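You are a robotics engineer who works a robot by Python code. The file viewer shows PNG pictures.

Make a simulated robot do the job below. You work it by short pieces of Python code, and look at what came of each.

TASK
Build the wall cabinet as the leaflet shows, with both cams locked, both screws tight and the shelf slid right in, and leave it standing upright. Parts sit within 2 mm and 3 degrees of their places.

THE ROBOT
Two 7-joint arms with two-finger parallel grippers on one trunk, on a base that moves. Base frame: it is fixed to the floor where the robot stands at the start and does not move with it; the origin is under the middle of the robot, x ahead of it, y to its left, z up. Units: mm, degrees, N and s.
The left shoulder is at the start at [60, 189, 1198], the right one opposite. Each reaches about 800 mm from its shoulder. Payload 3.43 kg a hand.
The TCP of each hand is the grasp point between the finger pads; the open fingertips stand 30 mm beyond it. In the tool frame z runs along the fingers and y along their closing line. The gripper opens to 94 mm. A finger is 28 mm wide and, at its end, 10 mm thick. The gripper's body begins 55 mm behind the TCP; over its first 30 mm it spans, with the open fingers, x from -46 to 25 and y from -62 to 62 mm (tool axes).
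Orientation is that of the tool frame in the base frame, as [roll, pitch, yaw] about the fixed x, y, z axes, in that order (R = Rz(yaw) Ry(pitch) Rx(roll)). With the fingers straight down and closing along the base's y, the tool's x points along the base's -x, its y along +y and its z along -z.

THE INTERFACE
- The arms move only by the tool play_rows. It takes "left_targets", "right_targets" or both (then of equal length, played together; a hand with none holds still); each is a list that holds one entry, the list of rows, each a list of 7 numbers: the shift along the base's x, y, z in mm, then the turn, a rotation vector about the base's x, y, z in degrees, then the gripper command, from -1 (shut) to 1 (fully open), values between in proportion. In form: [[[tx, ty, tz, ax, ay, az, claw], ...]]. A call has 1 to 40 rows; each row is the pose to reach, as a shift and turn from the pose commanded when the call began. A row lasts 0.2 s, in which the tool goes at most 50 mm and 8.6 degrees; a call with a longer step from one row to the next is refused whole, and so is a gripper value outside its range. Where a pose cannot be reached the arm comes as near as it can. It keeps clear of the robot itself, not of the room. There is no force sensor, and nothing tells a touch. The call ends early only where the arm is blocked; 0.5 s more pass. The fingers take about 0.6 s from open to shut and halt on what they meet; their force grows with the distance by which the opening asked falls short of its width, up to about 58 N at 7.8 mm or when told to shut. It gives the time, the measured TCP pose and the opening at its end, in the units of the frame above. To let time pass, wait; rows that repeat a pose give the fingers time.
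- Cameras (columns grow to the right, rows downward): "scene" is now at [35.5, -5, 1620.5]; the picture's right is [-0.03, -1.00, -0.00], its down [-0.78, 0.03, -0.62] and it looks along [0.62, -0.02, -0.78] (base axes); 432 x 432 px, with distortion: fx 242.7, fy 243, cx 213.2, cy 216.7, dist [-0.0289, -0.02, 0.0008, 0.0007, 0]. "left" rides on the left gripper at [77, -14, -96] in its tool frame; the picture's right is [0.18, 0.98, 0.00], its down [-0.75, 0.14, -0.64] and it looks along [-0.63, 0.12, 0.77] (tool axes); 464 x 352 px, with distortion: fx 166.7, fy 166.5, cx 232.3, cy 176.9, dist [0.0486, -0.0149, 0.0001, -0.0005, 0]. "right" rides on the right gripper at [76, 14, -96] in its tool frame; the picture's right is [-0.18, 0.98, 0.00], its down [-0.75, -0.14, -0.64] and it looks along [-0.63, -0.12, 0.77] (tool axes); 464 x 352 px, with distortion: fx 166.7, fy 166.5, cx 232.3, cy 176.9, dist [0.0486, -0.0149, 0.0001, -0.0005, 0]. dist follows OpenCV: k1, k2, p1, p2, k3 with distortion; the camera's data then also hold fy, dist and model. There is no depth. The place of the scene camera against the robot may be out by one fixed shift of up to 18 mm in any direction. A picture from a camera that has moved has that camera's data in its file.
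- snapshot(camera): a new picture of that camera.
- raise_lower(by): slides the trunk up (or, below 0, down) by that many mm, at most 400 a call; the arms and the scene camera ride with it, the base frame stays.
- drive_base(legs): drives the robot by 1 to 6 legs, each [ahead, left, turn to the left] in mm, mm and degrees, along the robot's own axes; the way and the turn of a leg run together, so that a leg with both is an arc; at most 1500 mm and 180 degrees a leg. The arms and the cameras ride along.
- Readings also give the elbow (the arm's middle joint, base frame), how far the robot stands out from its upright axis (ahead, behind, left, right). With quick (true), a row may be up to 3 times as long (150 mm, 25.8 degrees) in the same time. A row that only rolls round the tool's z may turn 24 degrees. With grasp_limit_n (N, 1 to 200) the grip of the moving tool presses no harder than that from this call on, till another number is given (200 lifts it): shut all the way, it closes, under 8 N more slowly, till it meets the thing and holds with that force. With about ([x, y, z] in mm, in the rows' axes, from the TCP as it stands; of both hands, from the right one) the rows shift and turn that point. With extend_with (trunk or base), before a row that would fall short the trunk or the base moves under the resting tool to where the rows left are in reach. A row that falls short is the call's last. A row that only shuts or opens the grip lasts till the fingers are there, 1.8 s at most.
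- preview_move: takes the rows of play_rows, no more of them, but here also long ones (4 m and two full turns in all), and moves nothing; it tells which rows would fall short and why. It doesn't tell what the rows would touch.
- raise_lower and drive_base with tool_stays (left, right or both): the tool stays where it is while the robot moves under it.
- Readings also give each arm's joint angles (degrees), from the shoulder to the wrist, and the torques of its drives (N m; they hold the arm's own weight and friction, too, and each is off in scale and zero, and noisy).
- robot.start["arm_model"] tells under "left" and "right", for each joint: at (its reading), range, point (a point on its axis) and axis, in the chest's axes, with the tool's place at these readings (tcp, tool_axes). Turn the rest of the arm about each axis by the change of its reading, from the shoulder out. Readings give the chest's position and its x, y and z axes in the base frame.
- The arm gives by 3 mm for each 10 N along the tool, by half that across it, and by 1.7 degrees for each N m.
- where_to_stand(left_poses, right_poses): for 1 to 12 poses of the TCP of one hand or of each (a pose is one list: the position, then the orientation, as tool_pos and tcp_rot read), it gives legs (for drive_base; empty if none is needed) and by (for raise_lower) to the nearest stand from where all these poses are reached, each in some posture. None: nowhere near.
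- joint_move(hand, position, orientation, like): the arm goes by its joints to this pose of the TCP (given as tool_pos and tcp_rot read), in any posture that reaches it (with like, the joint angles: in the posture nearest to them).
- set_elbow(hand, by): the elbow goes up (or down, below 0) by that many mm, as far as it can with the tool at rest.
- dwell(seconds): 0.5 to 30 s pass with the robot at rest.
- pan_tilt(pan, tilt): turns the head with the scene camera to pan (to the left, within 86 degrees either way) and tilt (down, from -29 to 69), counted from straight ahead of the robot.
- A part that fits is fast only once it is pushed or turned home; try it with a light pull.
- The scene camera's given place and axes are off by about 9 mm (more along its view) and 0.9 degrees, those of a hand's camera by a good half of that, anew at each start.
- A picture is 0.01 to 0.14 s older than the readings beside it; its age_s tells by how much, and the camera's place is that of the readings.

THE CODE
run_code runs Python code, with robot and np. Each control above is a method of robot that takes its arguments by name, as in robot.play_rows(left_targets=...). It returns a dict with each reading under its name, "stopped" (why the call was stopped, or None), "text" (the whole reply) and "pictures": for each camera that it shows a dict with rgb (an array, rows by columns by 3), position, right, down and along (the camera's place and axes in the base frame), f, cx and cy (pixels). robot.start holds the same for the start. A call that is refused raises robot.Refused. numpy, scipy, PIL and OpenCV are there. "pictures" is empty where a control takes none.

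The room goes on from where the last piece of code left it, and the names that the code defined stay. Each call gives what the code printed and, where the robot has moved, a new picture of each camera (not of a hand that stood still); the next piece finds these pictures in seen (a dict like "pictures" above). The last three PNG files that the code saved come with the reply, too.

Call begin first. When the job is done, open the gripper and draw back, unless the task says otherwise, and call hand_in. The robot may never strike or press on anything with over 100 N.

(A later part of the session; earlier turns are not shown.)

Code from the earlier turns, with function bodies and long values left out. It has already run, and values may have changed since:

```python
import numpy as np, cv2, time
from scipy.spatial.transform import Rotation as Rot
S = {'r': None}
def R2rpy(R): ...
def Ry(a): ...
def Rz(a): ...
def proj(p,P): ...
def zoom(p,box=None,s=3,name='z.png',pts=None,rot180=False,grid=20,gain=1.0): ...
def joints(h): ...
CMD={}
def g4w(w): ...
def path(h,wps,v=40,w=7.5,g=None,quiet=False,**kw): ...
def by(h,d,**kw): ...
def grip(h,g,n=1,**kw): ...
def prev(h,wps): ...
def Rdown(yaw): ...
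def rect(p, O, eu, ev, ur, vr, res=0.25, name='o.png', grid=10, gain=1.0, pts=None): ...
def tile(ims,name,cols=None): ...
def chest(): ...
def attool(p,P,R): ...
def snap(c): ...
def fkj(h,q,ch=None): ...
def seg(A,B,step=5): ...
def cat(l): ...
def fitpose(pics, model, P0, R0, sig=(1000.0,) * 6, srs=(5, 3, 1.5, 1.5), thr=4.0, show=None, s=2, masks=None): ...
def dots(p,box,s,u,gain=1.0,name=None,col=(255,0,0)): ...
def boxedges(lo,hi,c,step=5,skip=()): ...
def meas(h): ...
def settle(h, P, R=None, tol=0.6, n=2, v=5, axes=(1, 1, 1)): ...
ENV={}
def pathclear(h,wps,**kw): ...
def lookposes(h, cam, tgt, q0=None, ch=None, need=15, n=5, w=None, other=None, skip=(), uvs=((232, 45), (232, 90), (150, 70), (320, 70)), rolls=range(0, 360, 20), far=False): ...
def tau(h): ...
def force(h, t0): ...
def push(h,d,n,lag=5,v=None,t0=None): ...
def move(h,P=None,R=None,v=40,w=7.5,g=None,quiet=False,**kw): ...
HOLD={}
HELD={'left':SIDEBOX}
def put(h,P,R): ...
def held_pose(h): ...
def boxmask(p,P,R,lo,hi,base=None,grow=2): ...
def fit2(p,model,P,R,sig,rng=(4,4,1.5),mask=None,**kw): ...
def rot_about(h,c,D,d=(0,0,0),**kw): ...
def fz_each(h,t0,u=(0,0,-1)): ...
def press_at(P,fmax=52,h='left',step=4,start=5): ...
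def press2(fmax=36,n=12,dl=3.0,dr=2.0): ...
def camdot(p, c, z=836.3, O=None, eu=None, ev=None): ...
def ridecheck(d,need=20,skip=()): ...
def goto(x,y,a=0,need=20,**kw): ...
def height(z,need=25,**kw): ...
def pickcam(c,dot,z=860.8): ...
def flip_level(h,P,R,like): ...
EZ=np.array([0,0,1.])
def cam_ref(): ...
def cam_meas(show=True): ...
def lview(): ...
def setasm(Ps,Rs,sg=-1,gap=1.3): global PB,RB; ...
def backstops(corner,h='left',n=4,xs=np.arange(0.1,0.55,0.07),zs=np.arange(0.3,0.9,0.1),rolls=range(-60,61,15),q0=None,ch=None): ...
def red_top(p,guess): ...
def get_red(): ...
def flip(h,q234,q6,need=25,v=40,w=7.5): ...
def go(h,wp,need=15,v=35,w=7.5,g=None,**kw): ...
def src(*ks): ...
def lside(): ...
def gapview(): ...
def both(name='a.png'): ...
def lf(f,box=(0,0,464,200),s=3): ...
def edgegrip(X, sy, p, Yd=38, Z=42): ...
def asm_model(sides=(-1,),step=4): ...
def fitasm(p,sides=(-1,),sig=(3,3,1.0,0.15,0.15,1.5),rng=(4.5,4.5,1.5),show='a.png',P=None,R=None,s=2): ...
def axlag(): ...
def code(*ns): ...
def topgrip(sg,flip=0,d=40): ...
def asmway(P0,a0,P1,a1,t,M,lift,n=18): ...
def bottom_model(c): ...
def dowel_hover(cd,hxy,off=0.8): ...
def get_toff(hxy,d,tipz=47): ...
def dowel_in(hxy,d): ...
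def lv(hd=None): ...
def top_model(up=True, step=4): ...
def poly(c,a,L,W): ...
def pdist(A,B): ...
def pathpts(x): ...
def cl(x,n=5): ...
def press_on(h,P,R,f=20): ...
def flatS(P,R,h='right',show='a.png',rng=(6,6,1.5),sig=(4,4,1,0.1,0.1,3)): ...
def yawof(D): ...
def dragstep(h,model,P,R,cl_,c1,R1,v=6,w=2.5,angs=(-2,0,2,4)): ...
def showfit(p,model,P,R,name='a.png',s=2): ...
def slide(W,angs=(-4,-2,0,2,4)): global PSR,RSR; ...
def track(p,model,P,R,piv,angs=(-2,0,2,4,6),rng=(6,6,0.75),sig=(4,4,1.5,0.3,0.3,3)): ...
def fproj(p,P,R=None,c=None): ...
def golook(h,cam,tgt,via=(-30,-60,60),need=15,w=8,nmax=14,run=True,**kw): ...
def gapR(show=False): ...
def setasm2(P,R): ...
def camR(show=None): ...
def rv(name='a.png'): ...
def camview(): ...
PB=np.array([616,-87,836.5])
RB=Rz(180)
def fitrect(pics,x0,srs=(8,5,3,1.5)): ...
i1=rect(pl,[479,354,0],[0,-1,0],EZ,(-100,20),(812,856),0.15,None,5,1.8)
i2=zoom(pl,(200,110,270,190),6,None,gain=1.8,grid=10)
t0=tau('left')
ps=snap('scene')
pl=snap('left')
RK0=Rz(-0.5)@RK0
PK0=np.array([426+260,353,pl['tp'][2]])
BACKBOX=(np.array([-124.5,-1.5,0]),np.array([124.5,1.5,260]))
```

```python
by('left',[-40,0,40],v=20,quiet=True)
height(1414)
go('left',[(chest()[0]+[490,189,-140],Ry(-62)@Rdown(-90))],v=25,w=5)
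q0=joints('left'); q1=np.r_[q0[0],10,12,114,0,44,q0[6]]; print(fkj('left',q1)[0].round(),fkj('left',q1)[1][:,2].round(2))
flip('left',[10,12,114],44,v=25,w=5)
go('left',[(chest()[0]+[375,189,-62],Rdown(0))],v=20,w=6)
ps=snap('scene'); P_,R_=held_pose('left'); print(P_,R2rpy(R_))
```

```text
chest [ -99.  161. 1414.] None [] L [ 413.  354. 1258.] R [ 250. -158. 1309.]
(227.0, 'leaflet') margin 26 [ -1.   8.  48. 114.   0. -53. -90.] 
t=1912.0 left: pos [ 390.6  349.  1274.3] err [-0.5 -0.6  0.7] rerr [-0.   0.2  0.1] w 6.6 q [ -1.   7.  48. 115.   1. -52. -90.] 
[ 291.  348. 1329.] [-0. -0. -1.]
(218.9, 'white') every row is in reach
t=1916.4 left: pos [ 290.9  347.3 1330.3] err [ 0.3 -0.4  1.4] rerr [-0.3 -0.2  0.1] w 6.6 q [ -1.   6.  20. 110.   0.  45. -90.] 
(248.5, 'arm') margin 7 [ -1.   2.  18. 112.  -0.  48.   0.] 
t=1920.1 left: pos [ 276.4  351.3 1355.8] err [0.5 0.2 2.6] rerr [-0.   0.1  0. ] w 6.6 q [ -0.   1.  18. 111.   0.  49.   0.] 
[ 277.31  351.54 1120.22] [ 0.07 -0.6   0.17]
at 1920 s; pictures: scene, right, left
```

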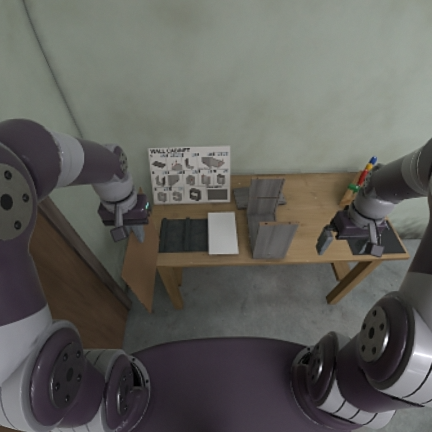

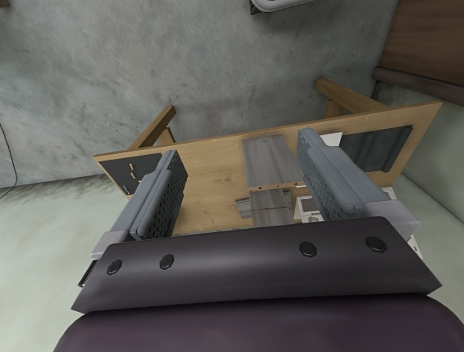

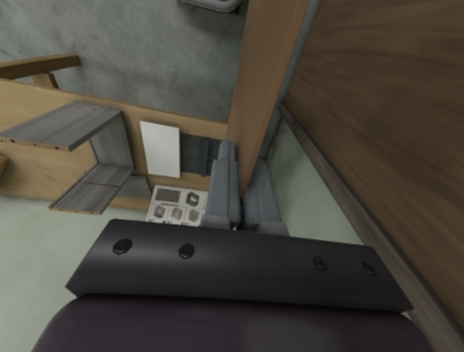

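```python
goto(-100,-385); goto(232,-385)
def back_model(step=4,zr=(-1,261)):
    def m(c):
        P,T=cat(boxedges((-124.5,-1.5,0),(124.5,1.5,260),c,step))
        k=(P[:,2]>=zr[0])&(P[:,2]<=zr[1])
        # keep only the outline's edges on the camera's side
        k&=(P[:,1]*np.sign(c[1])>1.4)
        return P[k],T[k]
    return m
def cab_model(step=4,top=True):
    am=asm_model((-1,1),step)
    def m(c):
        l=[am(c)]
        for sg in(-1,1):
            if c[2]>262:
                l+=[seg((sg*119,Y,250),(sg*125,Y,250),1.0) for Y in(63,67)]+[seg((sg*125,63,250),(sg*125,67,250),1.0)]
        return cat(l)
    return m
M0=PB+RB@[0,65,250]; print(M0)
grip('right',g4w(8),2,quiet=True)
o=lookposes('right',np.array([610,-330,1200.]),M0+[0,0,10],w=8,need=20,uvs=((232,60),(232,90)),rolls=range(0,360,15),n=6)
```

```text
base [ -94.1 -373.4    0.8] None [] L [ 279. -184. 1356.] R [ 257. -693. 1308.]
base [ 236.6 -380.     1.1] None [] L [ 613. -195. 1355.] R [ 591. -705. 1309.]
[ 611.04 -155.45 1086.5 ]
   11 [ 547. -255. 1132.] z [ 0.1   0.87 -0.48] x [0.91 0.12 0.4 ] [-31.  13.  94.  61. 122.  54.  74.] (24.9, 'held') (232, 60)
at 1928 s; pictures: scene, right, left
```

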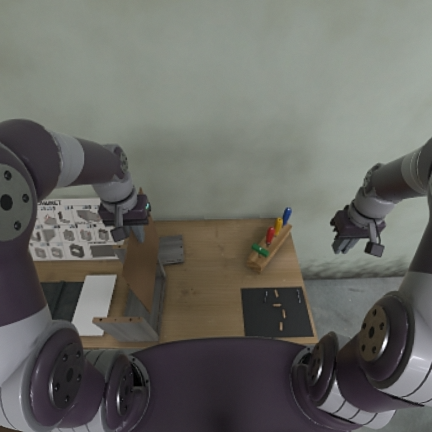

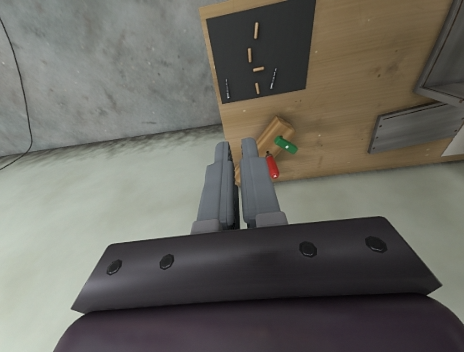

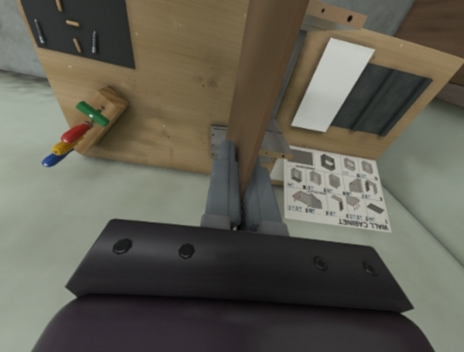

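```python
move('left',*put('left',M0+[0,0,22],Rz(yawof(RB)-180)),v=10)
move('right',[560,-480,1200],Rdown(0),quiet=True)
Mn=PB+RB@[122,65,250]; Mf=PB+RB@[-122,65,250]
UV=((232,50),(232,90),(130,70),(340,70),(90,130),(380,130))
for cam,tg in (([405,-195,1150],Mn+[40,0,0]),([430,-230,1170],Mn+[30,0,0]),([830,-200,1150],Mf+[-40,0,0])):
    print(cam); o=lookposes('right',np.array(cam,float),tg,w=8,need=18,uvs=UV,rolls=range(0,360,20),n=4,far=True)
```

```text
t=1929.1 left: pos [ 610.8 -155.  1341.4] err [-1.6  0.4 -1.7] rerr [-0.1 -0.   0.1] w 6.6 q [  7.   3.  19. 111.   0.  47.  -8.] 
[405, -195, 1150]
   43 [ 489. -238. 1078.] z [ 0.52  0.25 -0.82] x [-0.56  0.82 -0.1 ] [-73.  26.  70.  77.  57. -30.  68.] (43.3, 'held') (340, 70)
   41 [ 519. -226. 1133.] z [ 0.83  0.33 -0.46] x [-0.53  0.74 -0.42] [-79.  30.  68.  78.  59. -61.  59.] (35.7, 'held') (232, 50)
   39 [ 507. -216. 1093.] z [ 0.79  0.49 -0.37] x [-0.44  0.87  0.21] [-79.  57.  43.  92.  46. -77. 112.] (33.8, 'held') (232, 90)
   38 [ 502. -242. 1101.] z [ 0.57  0.09 -0.81] x [-0.65  0.65 -0.39] [-74.  29.  59.  82.  81. -32.  29.] (28.1, 'held') (340, 70)
[430, -230, 1170]
   45 [ 532. -242. 1110.] z [ 0.4  0.2 -0.9] x [-0.9   0.3  -0.33] [-62.  40.  30. 104.  44. -22.  32.] (31.8, 'held') (340, 70)
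   40 [ 539. -229. 1122.] z [ 0.58  0.57 -0.59] x [-0.77  0.61 -0.17] [-61.  43.  41. 106.  15. -64.  81.] (38.5, 'held') (232, 50)
   40 [ 527. -237. 1102.] z [ 0.59  0.58 -0.57] x [-0.64  0.76  0.11] [-63.  47.  42. 105.  17. -69. 103.] (48.7, 'held') (232, 50)
   39 [ 521. -219. 1094.] z [ 0.51  0.7  -0.5 ] x [-0.65  0.69  0.31] [-60.  52.  42. 102.   6. -76. 113.] (31.0, 'held') (232, 90)
[830, -200, 1150]
at 1932 s; pictures: scene, right, left
```

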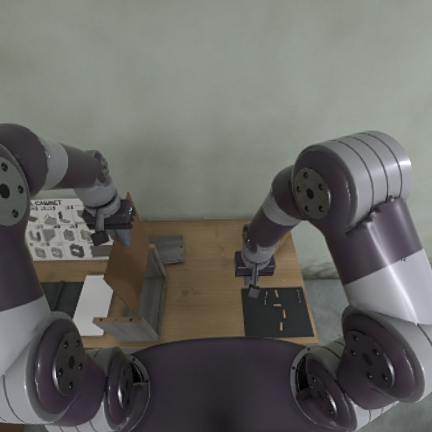

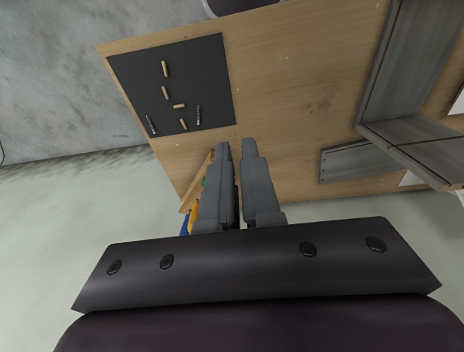

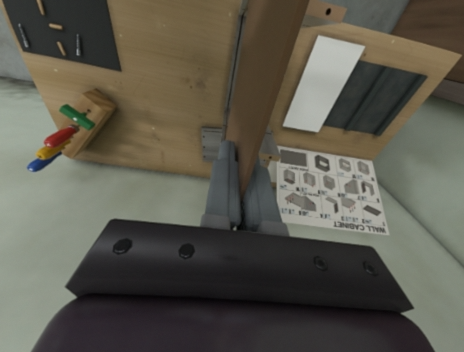

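```python
move('right',chest()[0]+[380,-189,-180],Rdown(0),quiet=True)
flip('right',[14,50,110],-50)
c=golook('right',[415,-205,1150],Mn+[40,0,0],via=(10,-90,30),need=20,uvs=UV,rolls=range(0,360,15),nmax=25)
pr=snap('right'); zoom(pr,None,2,'a.png',gain=1.3)
```

```text
(98.8, 'tools') every row is in reach
t=1935.4 right: pos [ 727.2 -571.8 1228.2] err [-1.2  1.4  1.4] rerr [-0.1  0.  -0. ] w 8.5 q [  0.  10.  55. 108.   0. -48.  -1.] 
look [ 480. -222. 1052.] [ 0.17  0.42 -0.89] [-0.73  0.66  0.17] (27.6, 'sR') [-61.  37.  54.  86.  -7. -24. 113.] (380, 130)
at 1939 s; pictures: scene, right, a.png
```

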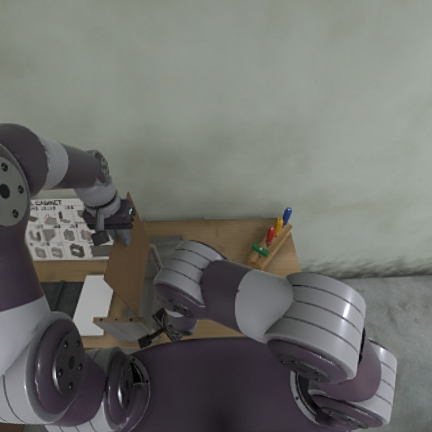

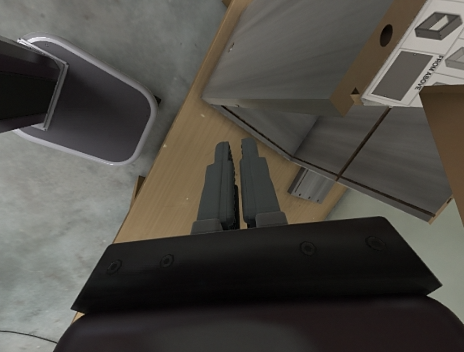

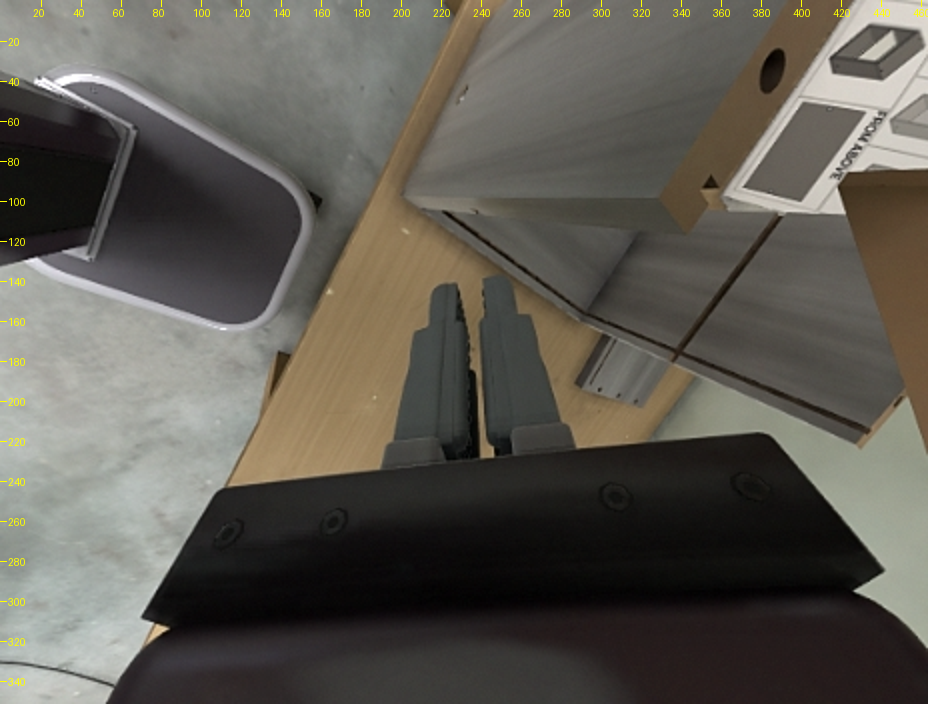

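```python
def pan(h,aright,adown,shift=(0,0,0),need=15,run=True):
    p=snap(h); D=Rot.from_rotvec(np.radians(aright)*p['down']-np.radians(adown)*p['right']).as_matrix(); P,R=CMD[h]; c=p['position']
    wp=[(c+D@(P-c)+np.array(shift,float),D@R)]; pc=pathclear(h,wp); t=prev(h,wp); print(pc[0],pc[5],t[:90])
    ok=pc[0][0]>need and t.startswith('every')
    if ok and run: path(h,wp,v=20,w=5,quiet=True)
    return ok
for a,b,s in ((28,8,(0,-10,10)),(22,6,(10,-15,15)),(16,5,(15,-20,20))):
    if pan('right',a,b,s): break
RK=Rz(yawof(RB)-180)
def back_rel(show='a.png',cam='right',hand='left',zr=(-1,120)):
    p=snap(cam); Ps,Rs=held_pose(hand)
    P1,R1,i1=fit2(p,cab_model(3),PB,RB,(2,2,1.0,0.2,0.2,0.4),(3.75,3.75,3),boxmask(p,Ps,Rs,*BACKBOX,grow=3))
    D=R1@RB.T; Pp=P1+D@(Ps-PB)
    P2,R2,i2=fit2(p,back_model(2,zr),Pp,D@Rs,(1.5,1.5,1.0,0.3,0.4,0.4),(3,3,2.25))
    cn=R1.T@(P2+R2@[-124.5,0,0]-P1)-[124.5,65,250]; cf=R1.T@(P2+R2@[124.5,0,0]-P1)-[-124.5,65,250]; r=np.degrees(Rot.from_matrix(Rz(180)@R1.T@R2).as_rotvec())
    print('near',cn.round(2),'far',cf.round(2),'rot',r.round(2),'| cab',i1['inl'],i1['n'],(P1-PB).round(1),'sheet',i2['inl'],i2['n'],i2['sd'][:3],'| kin near',(RB.T@(Ps+Rs@[-124.5,0,0]-PB)-[124.5,65,250]).round(1),'far',(RB.T@(Ps+Rs@[124.5,0,0]-PB)-[-124.5,65,250]).round(1))
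    S['p']=p; S['fit']=(P1,R1,P2,R2)
    if show:
        M=np.r_[cab_model(3)(R1.T@(p['position']-P1))[0]@R1.T+P1,back_model(4,zr)(R2.T@(p['position']-P2))[0]@R2.T+P2]; u=fproj(p,M); ims=[]
        for X,r_,s in ((122,50,6),(-122,25,12)):
            v=proj(p,P1+R1@[X,65,256])[0]; ims.append(dots(p,(v[0]-r_,v[1]-r_,v[0]+r_,v[1]+r_),s,u,1.5))
        tile(ims,show)
    return cn,cf,r
cn,cf,r=back_rel()
```

```text
(25.7, 'sR') [-64.  31.  59.  90.  19. -46.  76.] right hand would fall short: row 1 (row 1: the arm would meet the robot's body; short by 4
(27.7, 'sR') [-61.  30.  58.  90.  13. -40.  82.] right hand would fall short: row 1 (row 1: the arm would meet the robot's body; short by 5
(31.7, 'sR') [-58.  29.  58.  91.   9. -35.  87.] every row is in reach
near [ 0.83 -2.31 22.75] far [ 0.86 -0.3  25.67] rot [-0.02 -0.67 -0.46] | cab 360 402 [-0.  -0.7 -0.4] sheet 175 179 [0.77 0.53 0.47] | kin near [ 0.7  0.1 20. ] far [ 0.7 -0.7 20.4]
at 1941 s; pictures: scene, right, a.png
```

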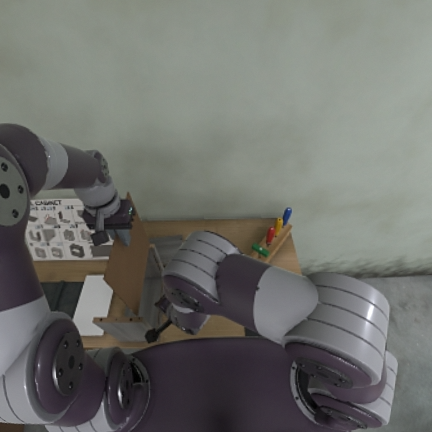

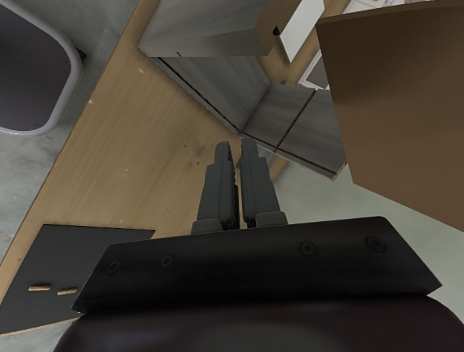

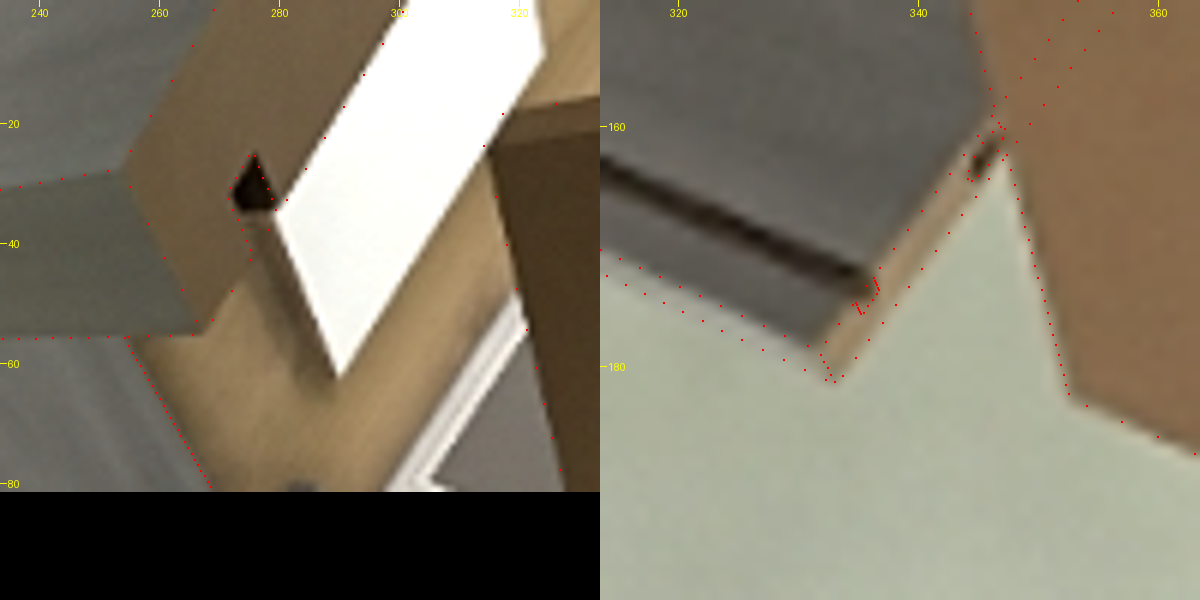

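```python
by('left',RB@[-0.8,1.3,0]+[0,0,-15],v=4,quiet=True)
VA=CMD['right']
def cabcam(p,Ps,Rs,loc=None):
    m=cab_model(2.5)
    def ml(c):
        P,T=m(c); k=np.ones(len(P),bool) if loc is None else (np.linalg.norm(P-loc,axis=1)<150)|(np.arange(len(P))%4==0)
        return P[k],T[k]
    P1,R1,i1=fit2(p,ml,PB,RB,(2,2,1.5,0.3,0.3,0.4),(3.75,3.75,3),boxmask(p,Ps,Rs,*BACKBOX,grow=3)); print('  cab',i1['inl'],i1['n'],(P1-PB).round(1))
    D=RB@R1.T; return attool(p,PB+D@(p['tp']-P1),D@p['tR'])
Ps,Rs=held_pose('left'); VW=[cabcam(snap('right'),Ps,Rs,[122,65,250])]
cB=golook('right',[600,-340,1160],M0+[0,0,0],via=None,need=20,uvs=UV,rolls=range(0,360,20),nmax=20); VW.append(cabcam(snap('right'),Ps,Rs))
cC=golook('right',[700,-290,1170],Mf,via=None,need=20,uvs=UV,rolls=range(0,360,20),nmax=20); VW.append(cabcam(snap('right'),Ps,Rs,[-122,65,250]))
P2,R2,i2=fitpose(VW,back_model(2,(-1,130)),Ps+[0,0,3.5],Rs,(3,3,3,0.5,1,0.7),srs=(5,3,2,1.5)); print(i2)
def corners(P2,R2): return RB.T@(P2+R2@[-124.5,0,0]-PB)-[124.5,65,250],RB.T@(P2+R2@[124.5,0,0]-PB)-[-124.5,65,250],np.degrees(Rot.from_matrix(RK.T@R2).as_rotvec())
print('vis',corners(P2,R2),'\nkin',corners(Ps,Rs))
ims=[]
for p,X in((VW[0],122),(VW[1],122),(VW[1],-122),(VW[2],-122)):
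    M=np.r_[cab_model(2)(RB.T@(p['position']-PB))[0]@RB.T+PB,back_model(2)(R2.T@(p['position']-P2))[0]@R2.T+P2]; v=proj(p,PB+RB@[X,65,253])[0]
    ims.append(dots(p,(v[0]-22,v[1]-22,v[0]+22,v[1]+22),10,fproj(p,M),1.5))
tile(ims,'a.png')
```

```text
cab 185 204 [-0.2 -0.5 -0. ]
look [ 669. -278. 1086.] [ 0.43  0.9  -0.08] [-0.48  0.31  0.82] (49.1, 'held') [-20.  65.  55.  59. -43. -85. 146.] (130, 70)
  cab 382 431 [-0.5 -1.1 -1.1]
look [ 787. -248. 1101.] [ 0.52  0.84 -0.16] [-0.6   0.49  0.64] (54.4, 'sL') [-21.  71.  41.  48. -40. -65. 143.] (130, 70)
  cab 125 143 [ 0.1 -2.1 -0.7]
{'n': 366, 'inl': 353, 'med': 0.1, 'sd': array([0.06, 0.09, 0.07, 0.08, 0.03, 0.02])}
vis (array([ 0.08,  0.01, 10.25]), array([ 0.09,  1.19, 12.08]), array([ 0.01, -0.42, -0.27])) 
kin (array([-0.77,  1.22,  6.79]), array([-0.77,  0.78,  7.08]), array([-0.16, -0.07,  0.1 ]))
Traceback (most recent call last):
  File "code287", line 19, in <module>
    ims.append(dots(p,(v[0]-22,v[1]-22,v[0]+22,v[1]+22),10,fproj(p,M),1.5))
               ~~~~^^^^^^^^^^^^^^^^^^^^^^^^^^^^^^^^^^^^^^^^^^^^^^^^^^^^^^^
ValueError: height and width must be > 0
at 1947 s; pictures: scene, right, left
```

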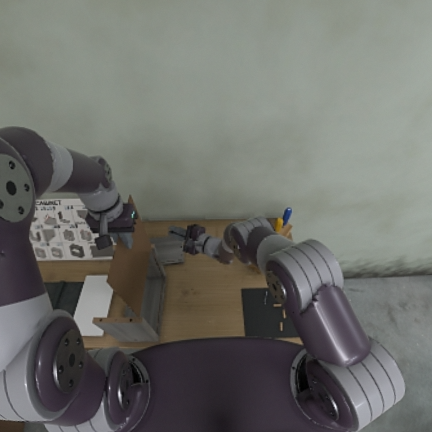

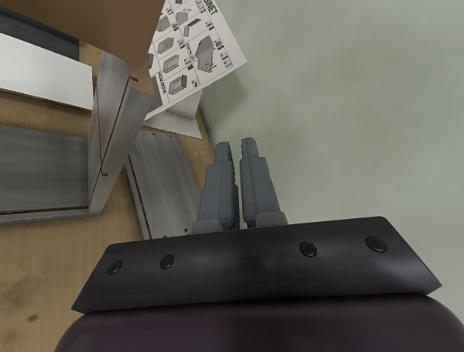

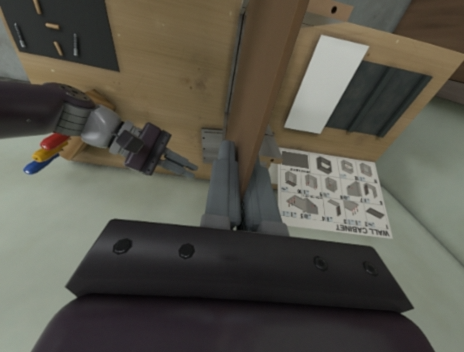

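```python
def mouths(views,P2,R2,name='a.png',r=22,s=10):
    ims=[]
    for p in views:
        for X in(122,-122):
            v=fproj(p,(PB+RB@[X,65,253])[None])[0]
            if not(10<v[0]<454 and 10<v[1]<230): continue
            M=np.r_[cab_model(2)(RB.T@(p['position']-PB))[0]@RB.T+PB,back_model(2)(R2.T@(p['position']-P2))[0]@R2.T+P2]
            ims.append(dots(p,(v[0]-r,v[1]-r,v[0]+r,v[1]+r),s,fproj(p,M),1.5))
    tile(ims,name)
mouths(VW,P2,R2)
Pm_,Rm_=meas('left'); HOLD['left']=(Rm_.T@(P2-Pm_),Rm_.T@R2); print(HOLD['left'][0]); VC=CMD['right']
```

```text
[ -1.48   1.34 229.88]
at 1947 s; pictures: a.png
```

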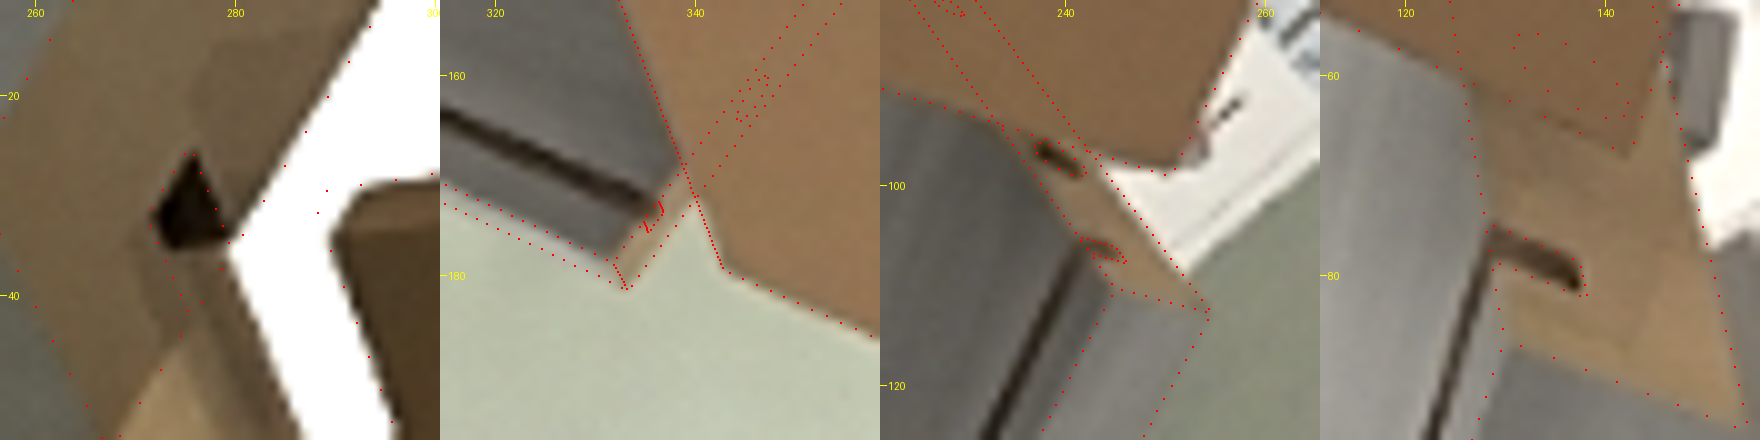

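```python
go('right',[(cB[1],cB[2]),(VA[0]+[20,-50,20],VA[1]),VA],v=30)
cn_w=P2+R2@[-124.5,0,0]
rot_about('left',cn_w,Rz(0.27)@Ry(-0.7),[0,0,-5],v=2,w=0.5,quiet=True)
def back_rel2(show='a.png'):
    Ps,Rs=held_pose('left'); p=cabcam(snap('right'),Ps,Rs,[122,65,250])
    P2,R2,i2=fit2(p,back_model(2,(-1,130)),Ps,Rs,(0.9,0.9,0.5,0.15,0.15,0.15),(2.25,2.25,1.5)); c=corners(P2,R2); k=corners(Ps,Rs)
    print('near',c[0].round(2),'far',c[1].round(2),'rot',c[2].round(2),i2['inl'],i2['n'],'| kin',k[0].round(1),k[1].round(1))
    if show: mouths([p],P2,R2,show,r=18,s=14)
    S['fit']=(P2,R2); return c
c=back_rel2(None)
for i in range(5):
    if np.linalg.norm(c[0][:2])<0.35 and abs(c[0][2]-2)<0.8: break
    by('left',RB@[-0.5*c[0][0],-0.5*c[0][1],0.7*(2-c[0][2])],v=2,quiet=True); c=back_rel2(None)
c=back_rel2()
```

```text
(47.6, 'held') margin 26 [-59.  28.  59.  90.   9. -34.  87.] 
t=1950.7 right: pos [ 516.9 -232.6 1094. ] err [-3.2  0.8  0.3] rerr [-0.1 -0.1  0.1] w 8.5 q [-60.  28.  60.  89.  10. -34.  86.] 
  cab 183 198 [-0.9 -2.1 -0.8]
near [2.26 1.18 5.3 ] far [2.29 2.41 9.35] rot [-0.05 -0.93 -0.28] 194 196 | kin [0.6 0.2 6.7] [ 0.6  1.4 10.6]
  cab 177 197 [-0.4 -1.9 -1.1]
near [-0.57  0.97  2.12] far [-0.51  1.97  7.58] rot [-0.13 -1.26 -0.23] 190 194 | kin [-2.  -0.4  1.8] [-2.   0.5  7.6]
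  cab 176 199 [-0.3 -1.9 -1.3]
near [0.3  1.39 2.76] far [0.37 2.09 8.41] rot [-0.19 -1.3  -0.16] 196 199 | kin [-1.4  0.1  2.8] [-1.4  1.2  8.2]
  cab 175 194 [-0.6 -2.  -1. ]
near [1.16 0.77 2.15] far [1.23 1.48 7.85] rot [-0.22 -1.31 -0.17] 193 195 | kin [-0.1 -0.2  2.2] [-0.1  0.7  7.9]
  cab 180 196 [-0.7 -2.1 -0.8]
near [-0.1  -0.05  2.08] far [-0.05  0.74  7.38] rot [-0.19 -1.22 -0.19] 193 195 | kin [-1.6 -1.8  2.2] [-1.6 -0.5  7.4]
  cab 170 188 [-0.5 -2.1 -1. ]
near [-0.61 -0.56  1.47] far [-0.54  0.56  7.31] rot [-0.15 -1.34 -0.26] 193 193 | kin [-1.6 -1.8  2.2] [-1.6 -0.5  7.4]
at 1954 s; pictures: scene, right, left, a.png
```

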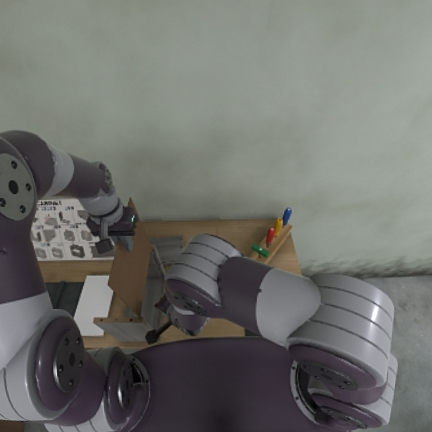

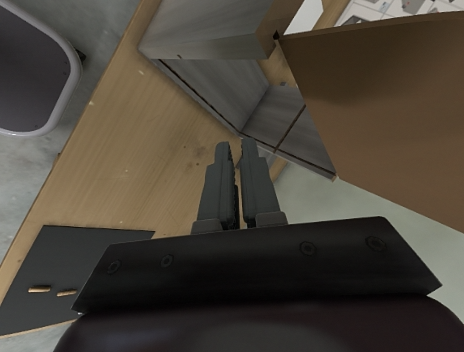

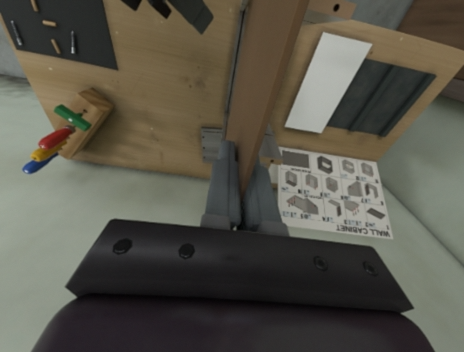

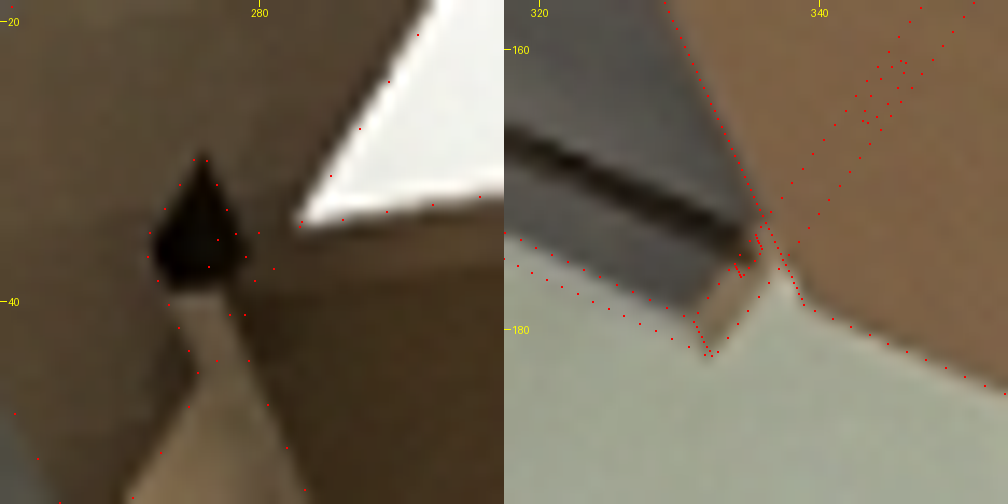

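```python
c=back_rel2()
from PIL import Image
Image.fromarray(snap('right')['rgb']).resize((928,704)).save('b.png')
Image.fromarray(snap('scene')['rgb']).resize((864,864)).save('c.png')
print(CMD['left'][0],meas('left')[0],CMD['right'][0])
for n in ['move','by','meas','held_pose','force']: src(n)
```

```text
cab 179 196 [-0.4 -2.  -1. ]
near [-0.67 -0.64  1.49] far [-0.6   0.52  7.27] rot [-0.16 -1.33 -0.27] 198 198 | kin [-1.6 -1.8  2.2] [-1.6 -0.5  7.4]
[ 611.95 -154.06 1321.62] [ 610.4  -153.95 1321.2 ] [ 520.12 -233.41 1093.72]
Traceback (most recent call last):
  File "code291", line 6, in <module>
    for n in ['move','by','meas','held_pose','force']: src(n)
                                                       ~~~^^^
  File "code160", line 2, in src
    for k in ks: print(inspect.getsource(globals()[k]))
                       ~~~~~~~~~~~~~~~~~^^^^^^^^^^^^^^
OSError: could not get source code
at 1954 s; pictures: a.png, b.png, c.png
```

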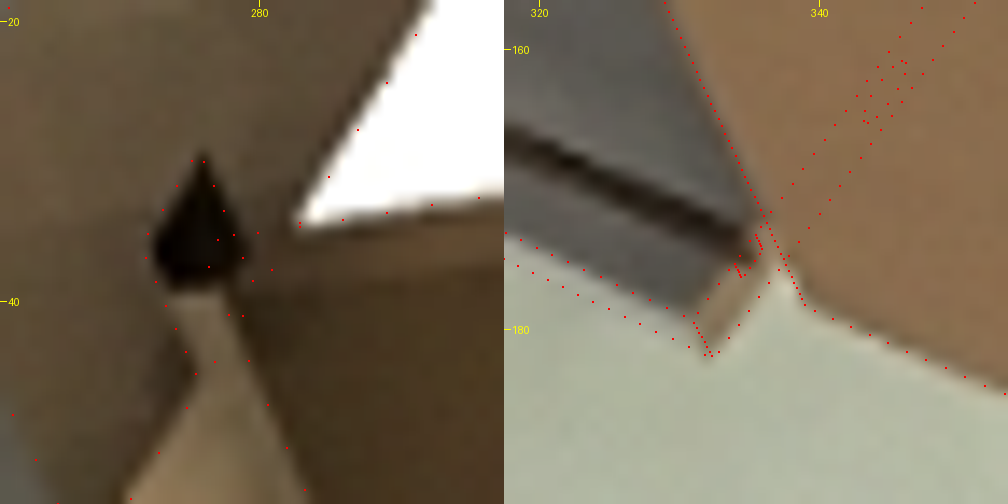

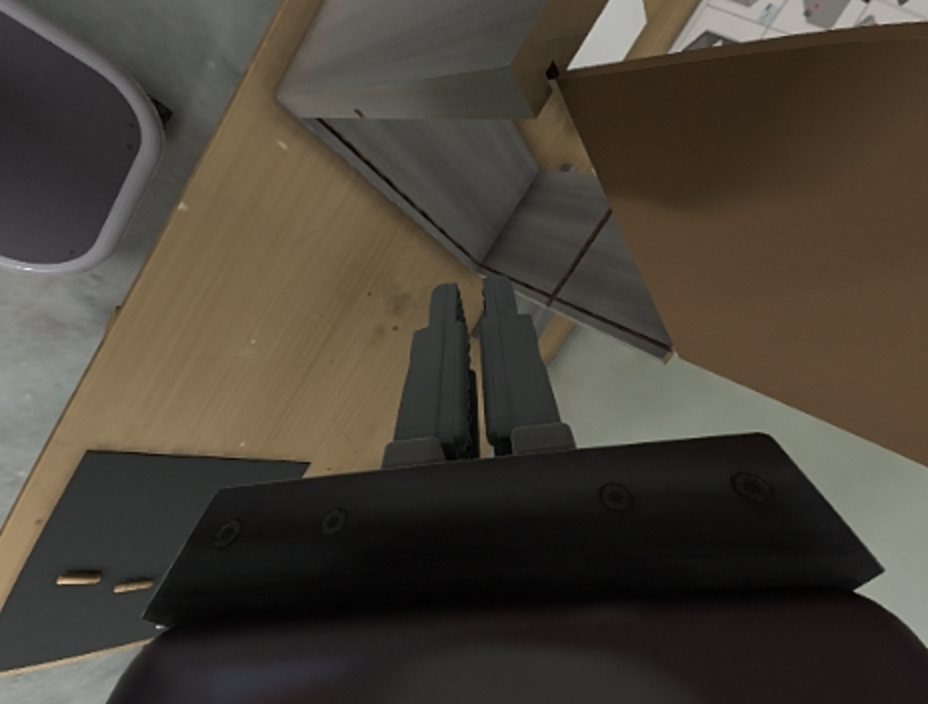

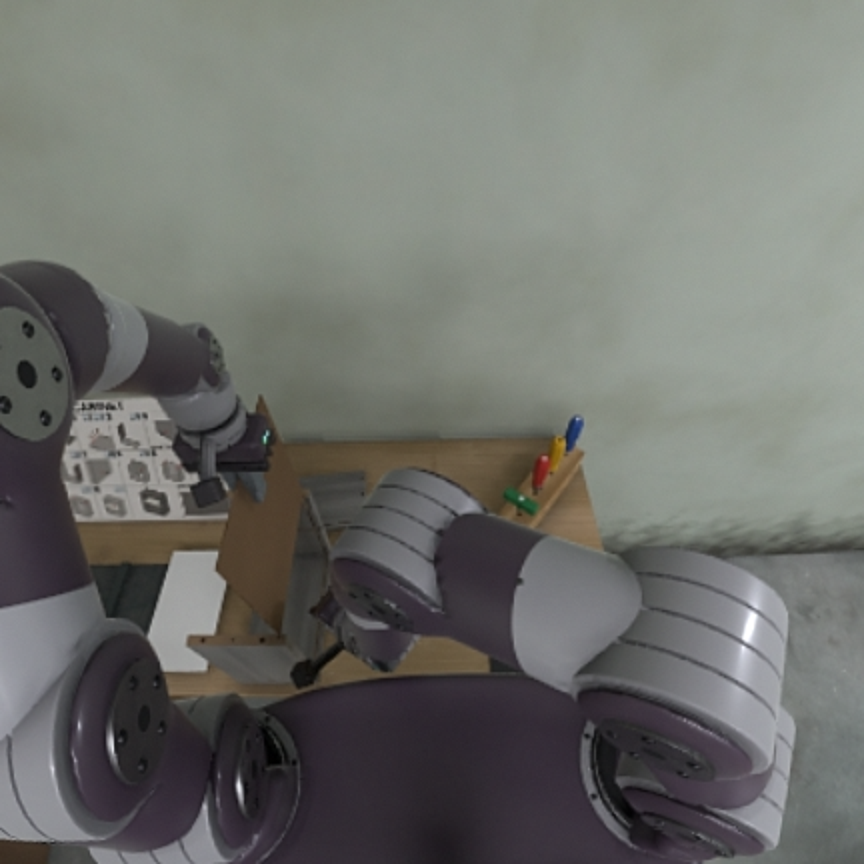

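```python
import inspect,types
out=[]
for k,v in list(globals().items()):
    if isinstance(v,types.FunctionType):
        try:
            s=str(inspect.signature(v))
            if len(s)>150: s=s[:150]+'..'
            out.append(k+s)
        except: pass
txt='; '.join(out); print(len(txt)); print(txt[:7800])
```

```text
7149
upd(r); rpy2R(rpy); R2rpy(R); pos(h); rot(h); Rx(a); Ry(a); Rz(a); unit(v); Kof(p); Rcam(p); ray(p, uv); onz(p, uv, z); onplane(p, uv, p0, n); proj(p, P); tri(obs); zoom(p, box=None, s=3, name='z.png', pts=None, rot180=False, grid=20, gain=1.0); ortho(p, xr, yr, z, res=0.5, name='o.png', grid=20, gain=1.0, pts=None); least_squares(fun, x0, jac='2-point', bounds=(-inf, inf), method='trf', ftol=1e-08, xtol=1e-08, gtol=1e-08, x_scale=None, loss='linear', f_scale=1.0, diff_step=Non..; fk_c(h, q, full=False); chest(); fk(h, q, ch=None, full=False); joints(h); ik(h, P, R, q0=None, ch=None, it=80, center=0.0); sync(h); g4w(w); mkrows(h, wps, v=40, w=7.5, g=None); rel(h, rows); brief(r, hs); play(d, quiet=False, **kw); move(h, P=None, R=None, v=40, w=7.5, g=None, quiet=False, **kw); path(h, wps, v=40, w=7.5, g=None, quiet=False, **kw); by(h, d, **kw); grip(h, g, n=1, **kw); prev(h, wps); snap(c); Rdown(yaw); Rzx(z, x); short(r); jmove(h, P, R, like=None); drive(legs, **kw); trunk(b, **kw); remapP(p, P, shape, gain=1.0); rect(p, O, eu, ev, ur, vr, res=0.25, name='o.png', grid=10, gain=1.0, pts=None); tile(ims, name, cols=None); cell(u, v, d=65); roll(h, ang, dz=0, w=15, g=None, quiet=True, **kw); calposes(lst, cen); gmask(h); corr(p, x); fproj(p, P, R=None, c=None); rectg(p, h, O, eu, ev, ur, vr, res); match(pics, h, O, eu, ev, ur, vr, res=0.7, hw=14, sr=14, thr=0.85, nf=120); ba(pics, obs, uv0, O, eu, ev, x0=None, percam=None); newplane(O, eu, ev, x); setcam(p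, c, R); attool(p, P, R); intool(p); fingerpts(w); src(*ks); ftri(h, l); back(p, xy, z); findcam(p, c, z=836.3, r=30); _sk(a); fkj(h, q, ch=None); margin(h, q); iks(h, P, R, ch=None, show=True); tcp4cam(h, c, R); map_coordinates(input, coordinates, output=None, order=3, mode='constant', cval=0.0, prefilter=True); gaussian_filter(input, sigma, order=0, output=None, mode='reflect', cval=0.0, truncate=4.0, *, radius=None, axes=None); samp(p, uv); edges(p, P, T, sr=3.0, mask=None, thr=4.0); circ(c, r, eu=(1, 0, 0), ev=(0, 1, 0), n=24); seg(A, B, step=5); cat(l); hole(p, c, r, eu=(1, 0, 0), ev=(0, 1, 0), srs=(4, 2.5, 1.5)); hmask(p); fitpose(pics, model, P0, R0, sig=(1000.0, 1000.0, 1000.0, 1000.0, 1000.0, 1000.0), srs=(5, 3, 1.5, 1.5), thr=4.0, show=None, s=2, masks=None); dots(p, box, s, u, gain=1.0, name=None, col=(255, 0, 0)); boxedges(lo, hi, c, step=5, skip=()); Xc(phi); Yc(phi); move2(PL=None, RL=None, PR=None, RR=None, v=30, w=7.5, **kw); clampmove(c0, p0, c1, p1, d, n); bottom_model(c); finddowel(p, c, z=828.3, r=28); meas(h); settle(h, P, R=None, tol=0.6, n=2, v=5, axes=(1, 1, 1)); pickflat(c, yaw, off, z=854.7, w=22, f=30); handpts(h); jsweep(h, q1, q0=None, extra=None); cyl(c, a, r, L, cam, ch=0.8, ends=(1, 1)); handover(cd, up, R, f=45); hboxes(h, w); boxpts(lo, hi, st=14); hcloud(h, w, fingers=True); dbox(P, lo, hi); spheres(h, q, ch=None); envbox(n, lo, hi, P=(0, 0, 0), R=None); clear(h, P, R, q=None, w=None, other=None, skip=(), ch=None, fingers=True); pathclear(h, wps, **kw); jclear(h, q1, **kw); lookposes(h, cam, tgt, q0=None, ch=None, need=15, n=5, w=None, other=None, skip=(), uvs=((232, 45), (232, 90), (150, 70), (320, 70)), rolls=range(0, 360, 20), ..; upview(p, c, hr=(-22, 22), vr=(-12, 40), res=0.1, pts=None, gain=1.3, name=None, up=(0, 0, 1)); fitpeg(p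, tip, r, s0, s1, axis=(0, 0, 1), ch=0.8, end=True, srs=(7, 4, 2, 1.5), tilt=3.0); measure_b(hxy, rp, Lvis, tipz=47, ch=0.8, s0=1.0, yoff=0.4, show=True, end=True); refit_obs(p, ref, model, P, R); tau(h); force(h, t0); push(h, d, n, lag=5, v=None, t0=None); obs_to_mat(); mat_to_hand(PH, RH); to_obs(PO, RO); setref(model, show=None); bottom_model2(c); align(meas_fn, h='left', tol=0.45, n=6, gain=0.6, zt=None); obsview(c, **kw); fetch_dowel(c0, flip=False); show_dowel(cb, Rl=None); press_home(top, lag=11, h='left', tipoff=28); measure_l(hxy, toff, model=None); base(); goto(x, y, a=0, need=20, **kw); height(z, need=25, **kw); two(hd, s=12, r=16); twist(h, ang, tip, dz=0, w=15, ax=None, quiet=True, **kw); st(h='right'); lv(hd=None); stroke(h='right', pitch=2.0, lo=-160, hi=163, lagt=5.0, parts=3, tmax=0.6, w=14); fitb(pics, sig=(3, 3, 1, 0.15, 0.15, 1), show=None); to_tools(); over_hole(Hh, tip, R, up=25); drop_in(c, T, zrest, wopen=50, up=80); side_model(sg, step=5, ends=True, zr=(0, 250)); inhand(h, p, model, P, R, sig=(2, 2, 2, 1, 1, 1), show=None, srs=(6, 4, 2.5, 1.5)); heldpts(h); jpath(h, q1, n=8, end=None); put(h, P, R); held_pose(h); boxmask(p, P, R, lo, hi, base=None, grow=2); side_rel(sg, X, cam='right', hand='left', zr=(0, 140), show=True, P_=None); coarse(p, model, P, R, rng=(4, 4, 1.5), step=(0.75, 0.75, 0.75), mask=None, axes=None); fit2(p, model, P, R, sig, rng=(4, 4, 1.5), mask=None, **kw); rot_about(h, c, D, d=(0, 0, 0), **kw); rehold(h='left'); side_align(sg, X, zt, tol=0.45, n=6, h='left', cam='right', rotfix=True); fz_each(h, t0, u=(0, 0, -1)); rock(h, axis, amp, cycles=2, dz=0, about=None); seam(sg=-1, X=-127, cam='right', hand='left', name='a.png'); press_at(P, fmax=52, h='left', step=4, start=5); press2(fmax=36, n=12, dl=3.0, dr=2.0); camdot(p, c, z=836.3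, O=None, eu=None, ev=None); ridecheck(d, need=20, skip=()); _goto(x, y, a=0, **kw); _height(z, **kw); pickcam(c, dot, z=860.8); flip_level(h, P, R, like); cam_ref(); cam_meas(show=True); lview(); setasm(Ps, Rs, sg=-1, gap=1.3); backstops(corner, h='left', n=4, xs=array([0.1 , 0.17, 0.24, 0.31, 0.38, 0.45, 0.52]), zs=array([0.3, 0.4, 0.5, 0.6, 0.7, 0.8, 0.9]), rolls=range(-60, 61, 15),..; red_top(p, guess); get_red(); flip(h, q234, q6, need=25, v=40, w=7.5); go(h, wp, need=15, v=35, w=7.5, g=None, **kw); camR(show=None); lside(); both(name='a.png'); camview(); gapview(); lf(f, box=(0, 0, 464, 200), s=3); edgegrip(X, sy, p, Yd=38, Z=42); asm_model(sides=(-1,), step=4); fitasm(p, sides=(-1,), sig=(3, 3, 1.0, 0.15, 0.15, 1.5), rng=(4.5, 4.5, 1.5), show='a.png', P=None, R=None, s=2); rv(name='a.png'); axlag(); code(*ns); topgrip(sg, flip=0, d=40); asmway(P0, a0, P1, a1, t, M, lift, n=18); _am(c); dowel_hover(cd, hxy, off=0.8); get_toff(hxy, d, tipz=47); dowel_in(hxy, d); top_model(up=True, step=4); poly(c, a, L, W); pdist(A, B); minimize(fun, x0, args=(), method=None, jac=None, hess=None, hessp=None, bounds=None, constraints=(), tol=None, callback=None, options=None); pathpts(x); cl(x, n=5); press_on(h, P, R, f=20); flatS(P, R, h='right', show='a.png', rng=(6, 6, 1.5), sig=(4, 4, 1, 0.1, 0.1, 3)); track(p, model, P, R, piv, angs=(-2, 0, 2, 4, 6), rng=(6, 6, 0.75), sig=(4, 4, 1.5, 0.3, 0.3, 3)); yawof(D); dragstep(h, model, P, R, cl_, c1, R1, v=6, w=2.5, angs=(-2, 0, 2, 4)); showfit(p, model, P, R, name='a.png', s=2); mS(c); slide(W, angs=(-4, -2, 0, 2, 4)); _fproj(p, P, Rc=None, c0=None); golook(h, cam, tgt, via=(-30, -60, 60), need=15, w=8, nmax=14, run=True, **kw); gapR(show=False); setasm2(P, R); fitrect(pics, x0, srs=(8, 5, 3, 1.5)); back_model(step=4, zr=(-1, 261)); cab_model(step=4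, top=True); pan(h, aright, adown, shift=(0, 0, 0), need=15, run=True); back_rel(show='a.png', cam='right', hand='left', zr=(-1, 120)); cabcam(p, Ps, Rs, loc=None); corners(P2, R2); mouths(views, P2, R2, name='a.png', r=22, s=10); back_rel2(show='a.png')
at 1954 s; pictures: none, as the robot has not moved
```

```python
by('left',[-0.4,-0.5,0],v=2,quiet=True)
c=back_rel2(show=None)
t0=tau('left')
push('left',[0,0,-1.5],4,lag=3.0,t0=t0)
c=back_rel2()
```

```text
cab 181 202 [-0.4 -2.  -1.1]
near [-0.42 -0.23  1.99] far [-0.35  0.6   7.75] rot [-0.18 -1.33 -0.19] 185 185 | kin [-2.2 -1.8  2. ] [-2.2 -0.7  7.8]
cmd 1.5 went 1.4 lag -0.3 pos [ 611.  -154.7 1319.8] F [-1. -0. -1.] w 6.6
cmd 3.0 went 3.0 lag -0.3 pos [ 610.9 -154.5 1318.3] F [ 1. -0.  0.] w 6.6
cmd 4.5 went 4.1 lag 0.1 pos [ 611.3 -153.3 1317.2] F [ 1.  0. -2.] w 6.6
cmd 6.0 went 4.6 lag 1.0 pos [ 610.7 -154.5 1316.7] F [-5.  2. -4.] w 6.6
  cab 186 198 [-0.1 -1.9 -1.3]
near [ 1.61 -0.59 -1.34] far [1.62 0.52 1.15] rot [-0.05 -0.57 -0.26] 203 209 | kin [ 0.8 -1.7 -0.9] [ 0.8 -0.5  1.4]
at 1957 s; pictures: scene, left, a.png
```

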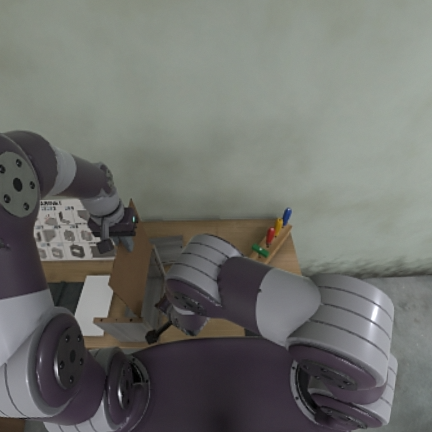

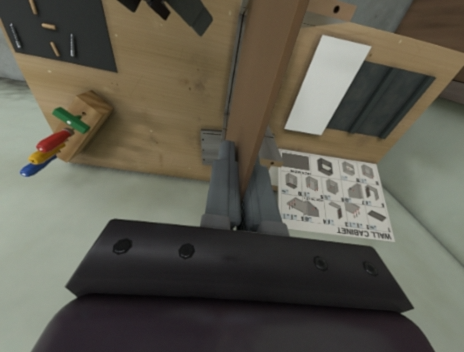

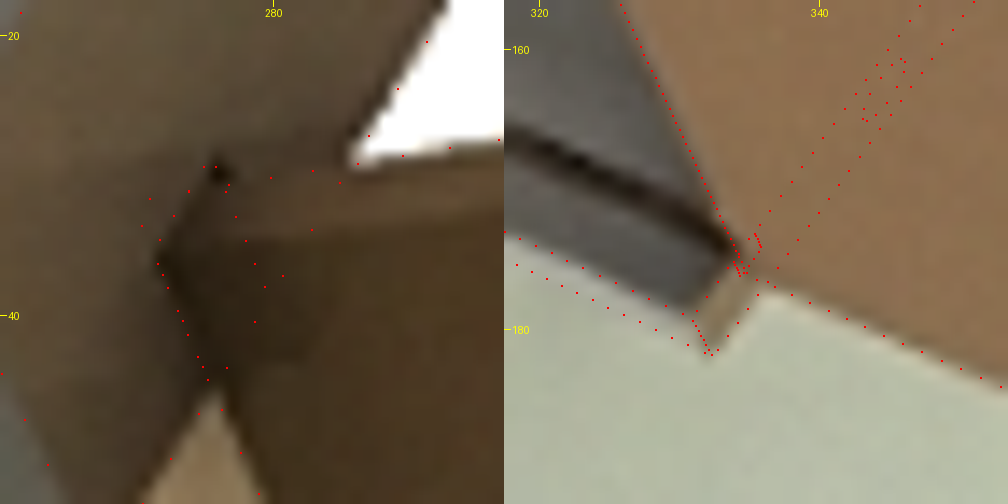

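```python
by('left',[0,0,5.5],v=3,quiet=True)
c=back_rel2(show=None)
by('left',[2.0,0,0],v=2,quiet=True)
c=back_rel2()
Image.fromarray(snap('right')['rgb'][0:120,200:360]).resize((960,720),Image.BICUBIC).point(lambda v:min(255,int(v*2.2))).save('b.png')
```

```text
cab 181 197 [-0.9 -2.2 -1. ]
near [-0.33 -0.17  0.9 ] far [-0.25  0.9   6.86] rot [-0.16 -1.37 -0.25] 197 203 | kin [-1.8 -1.1  1.4] [-1.7  0.1  7. ]
  cab 189 208 [-0.4 -2.  -1.1]
near [-2.01 -0.25  1.68] far [-1.94  0.63  7.38] rot [-0.17 -1.31 -0.21] 191 192 | kin [-3.  -1.9  1.6] [-2.9 -0.8  6.9]
at 1958 s; pictures: scene, left, a.png, b.png
```

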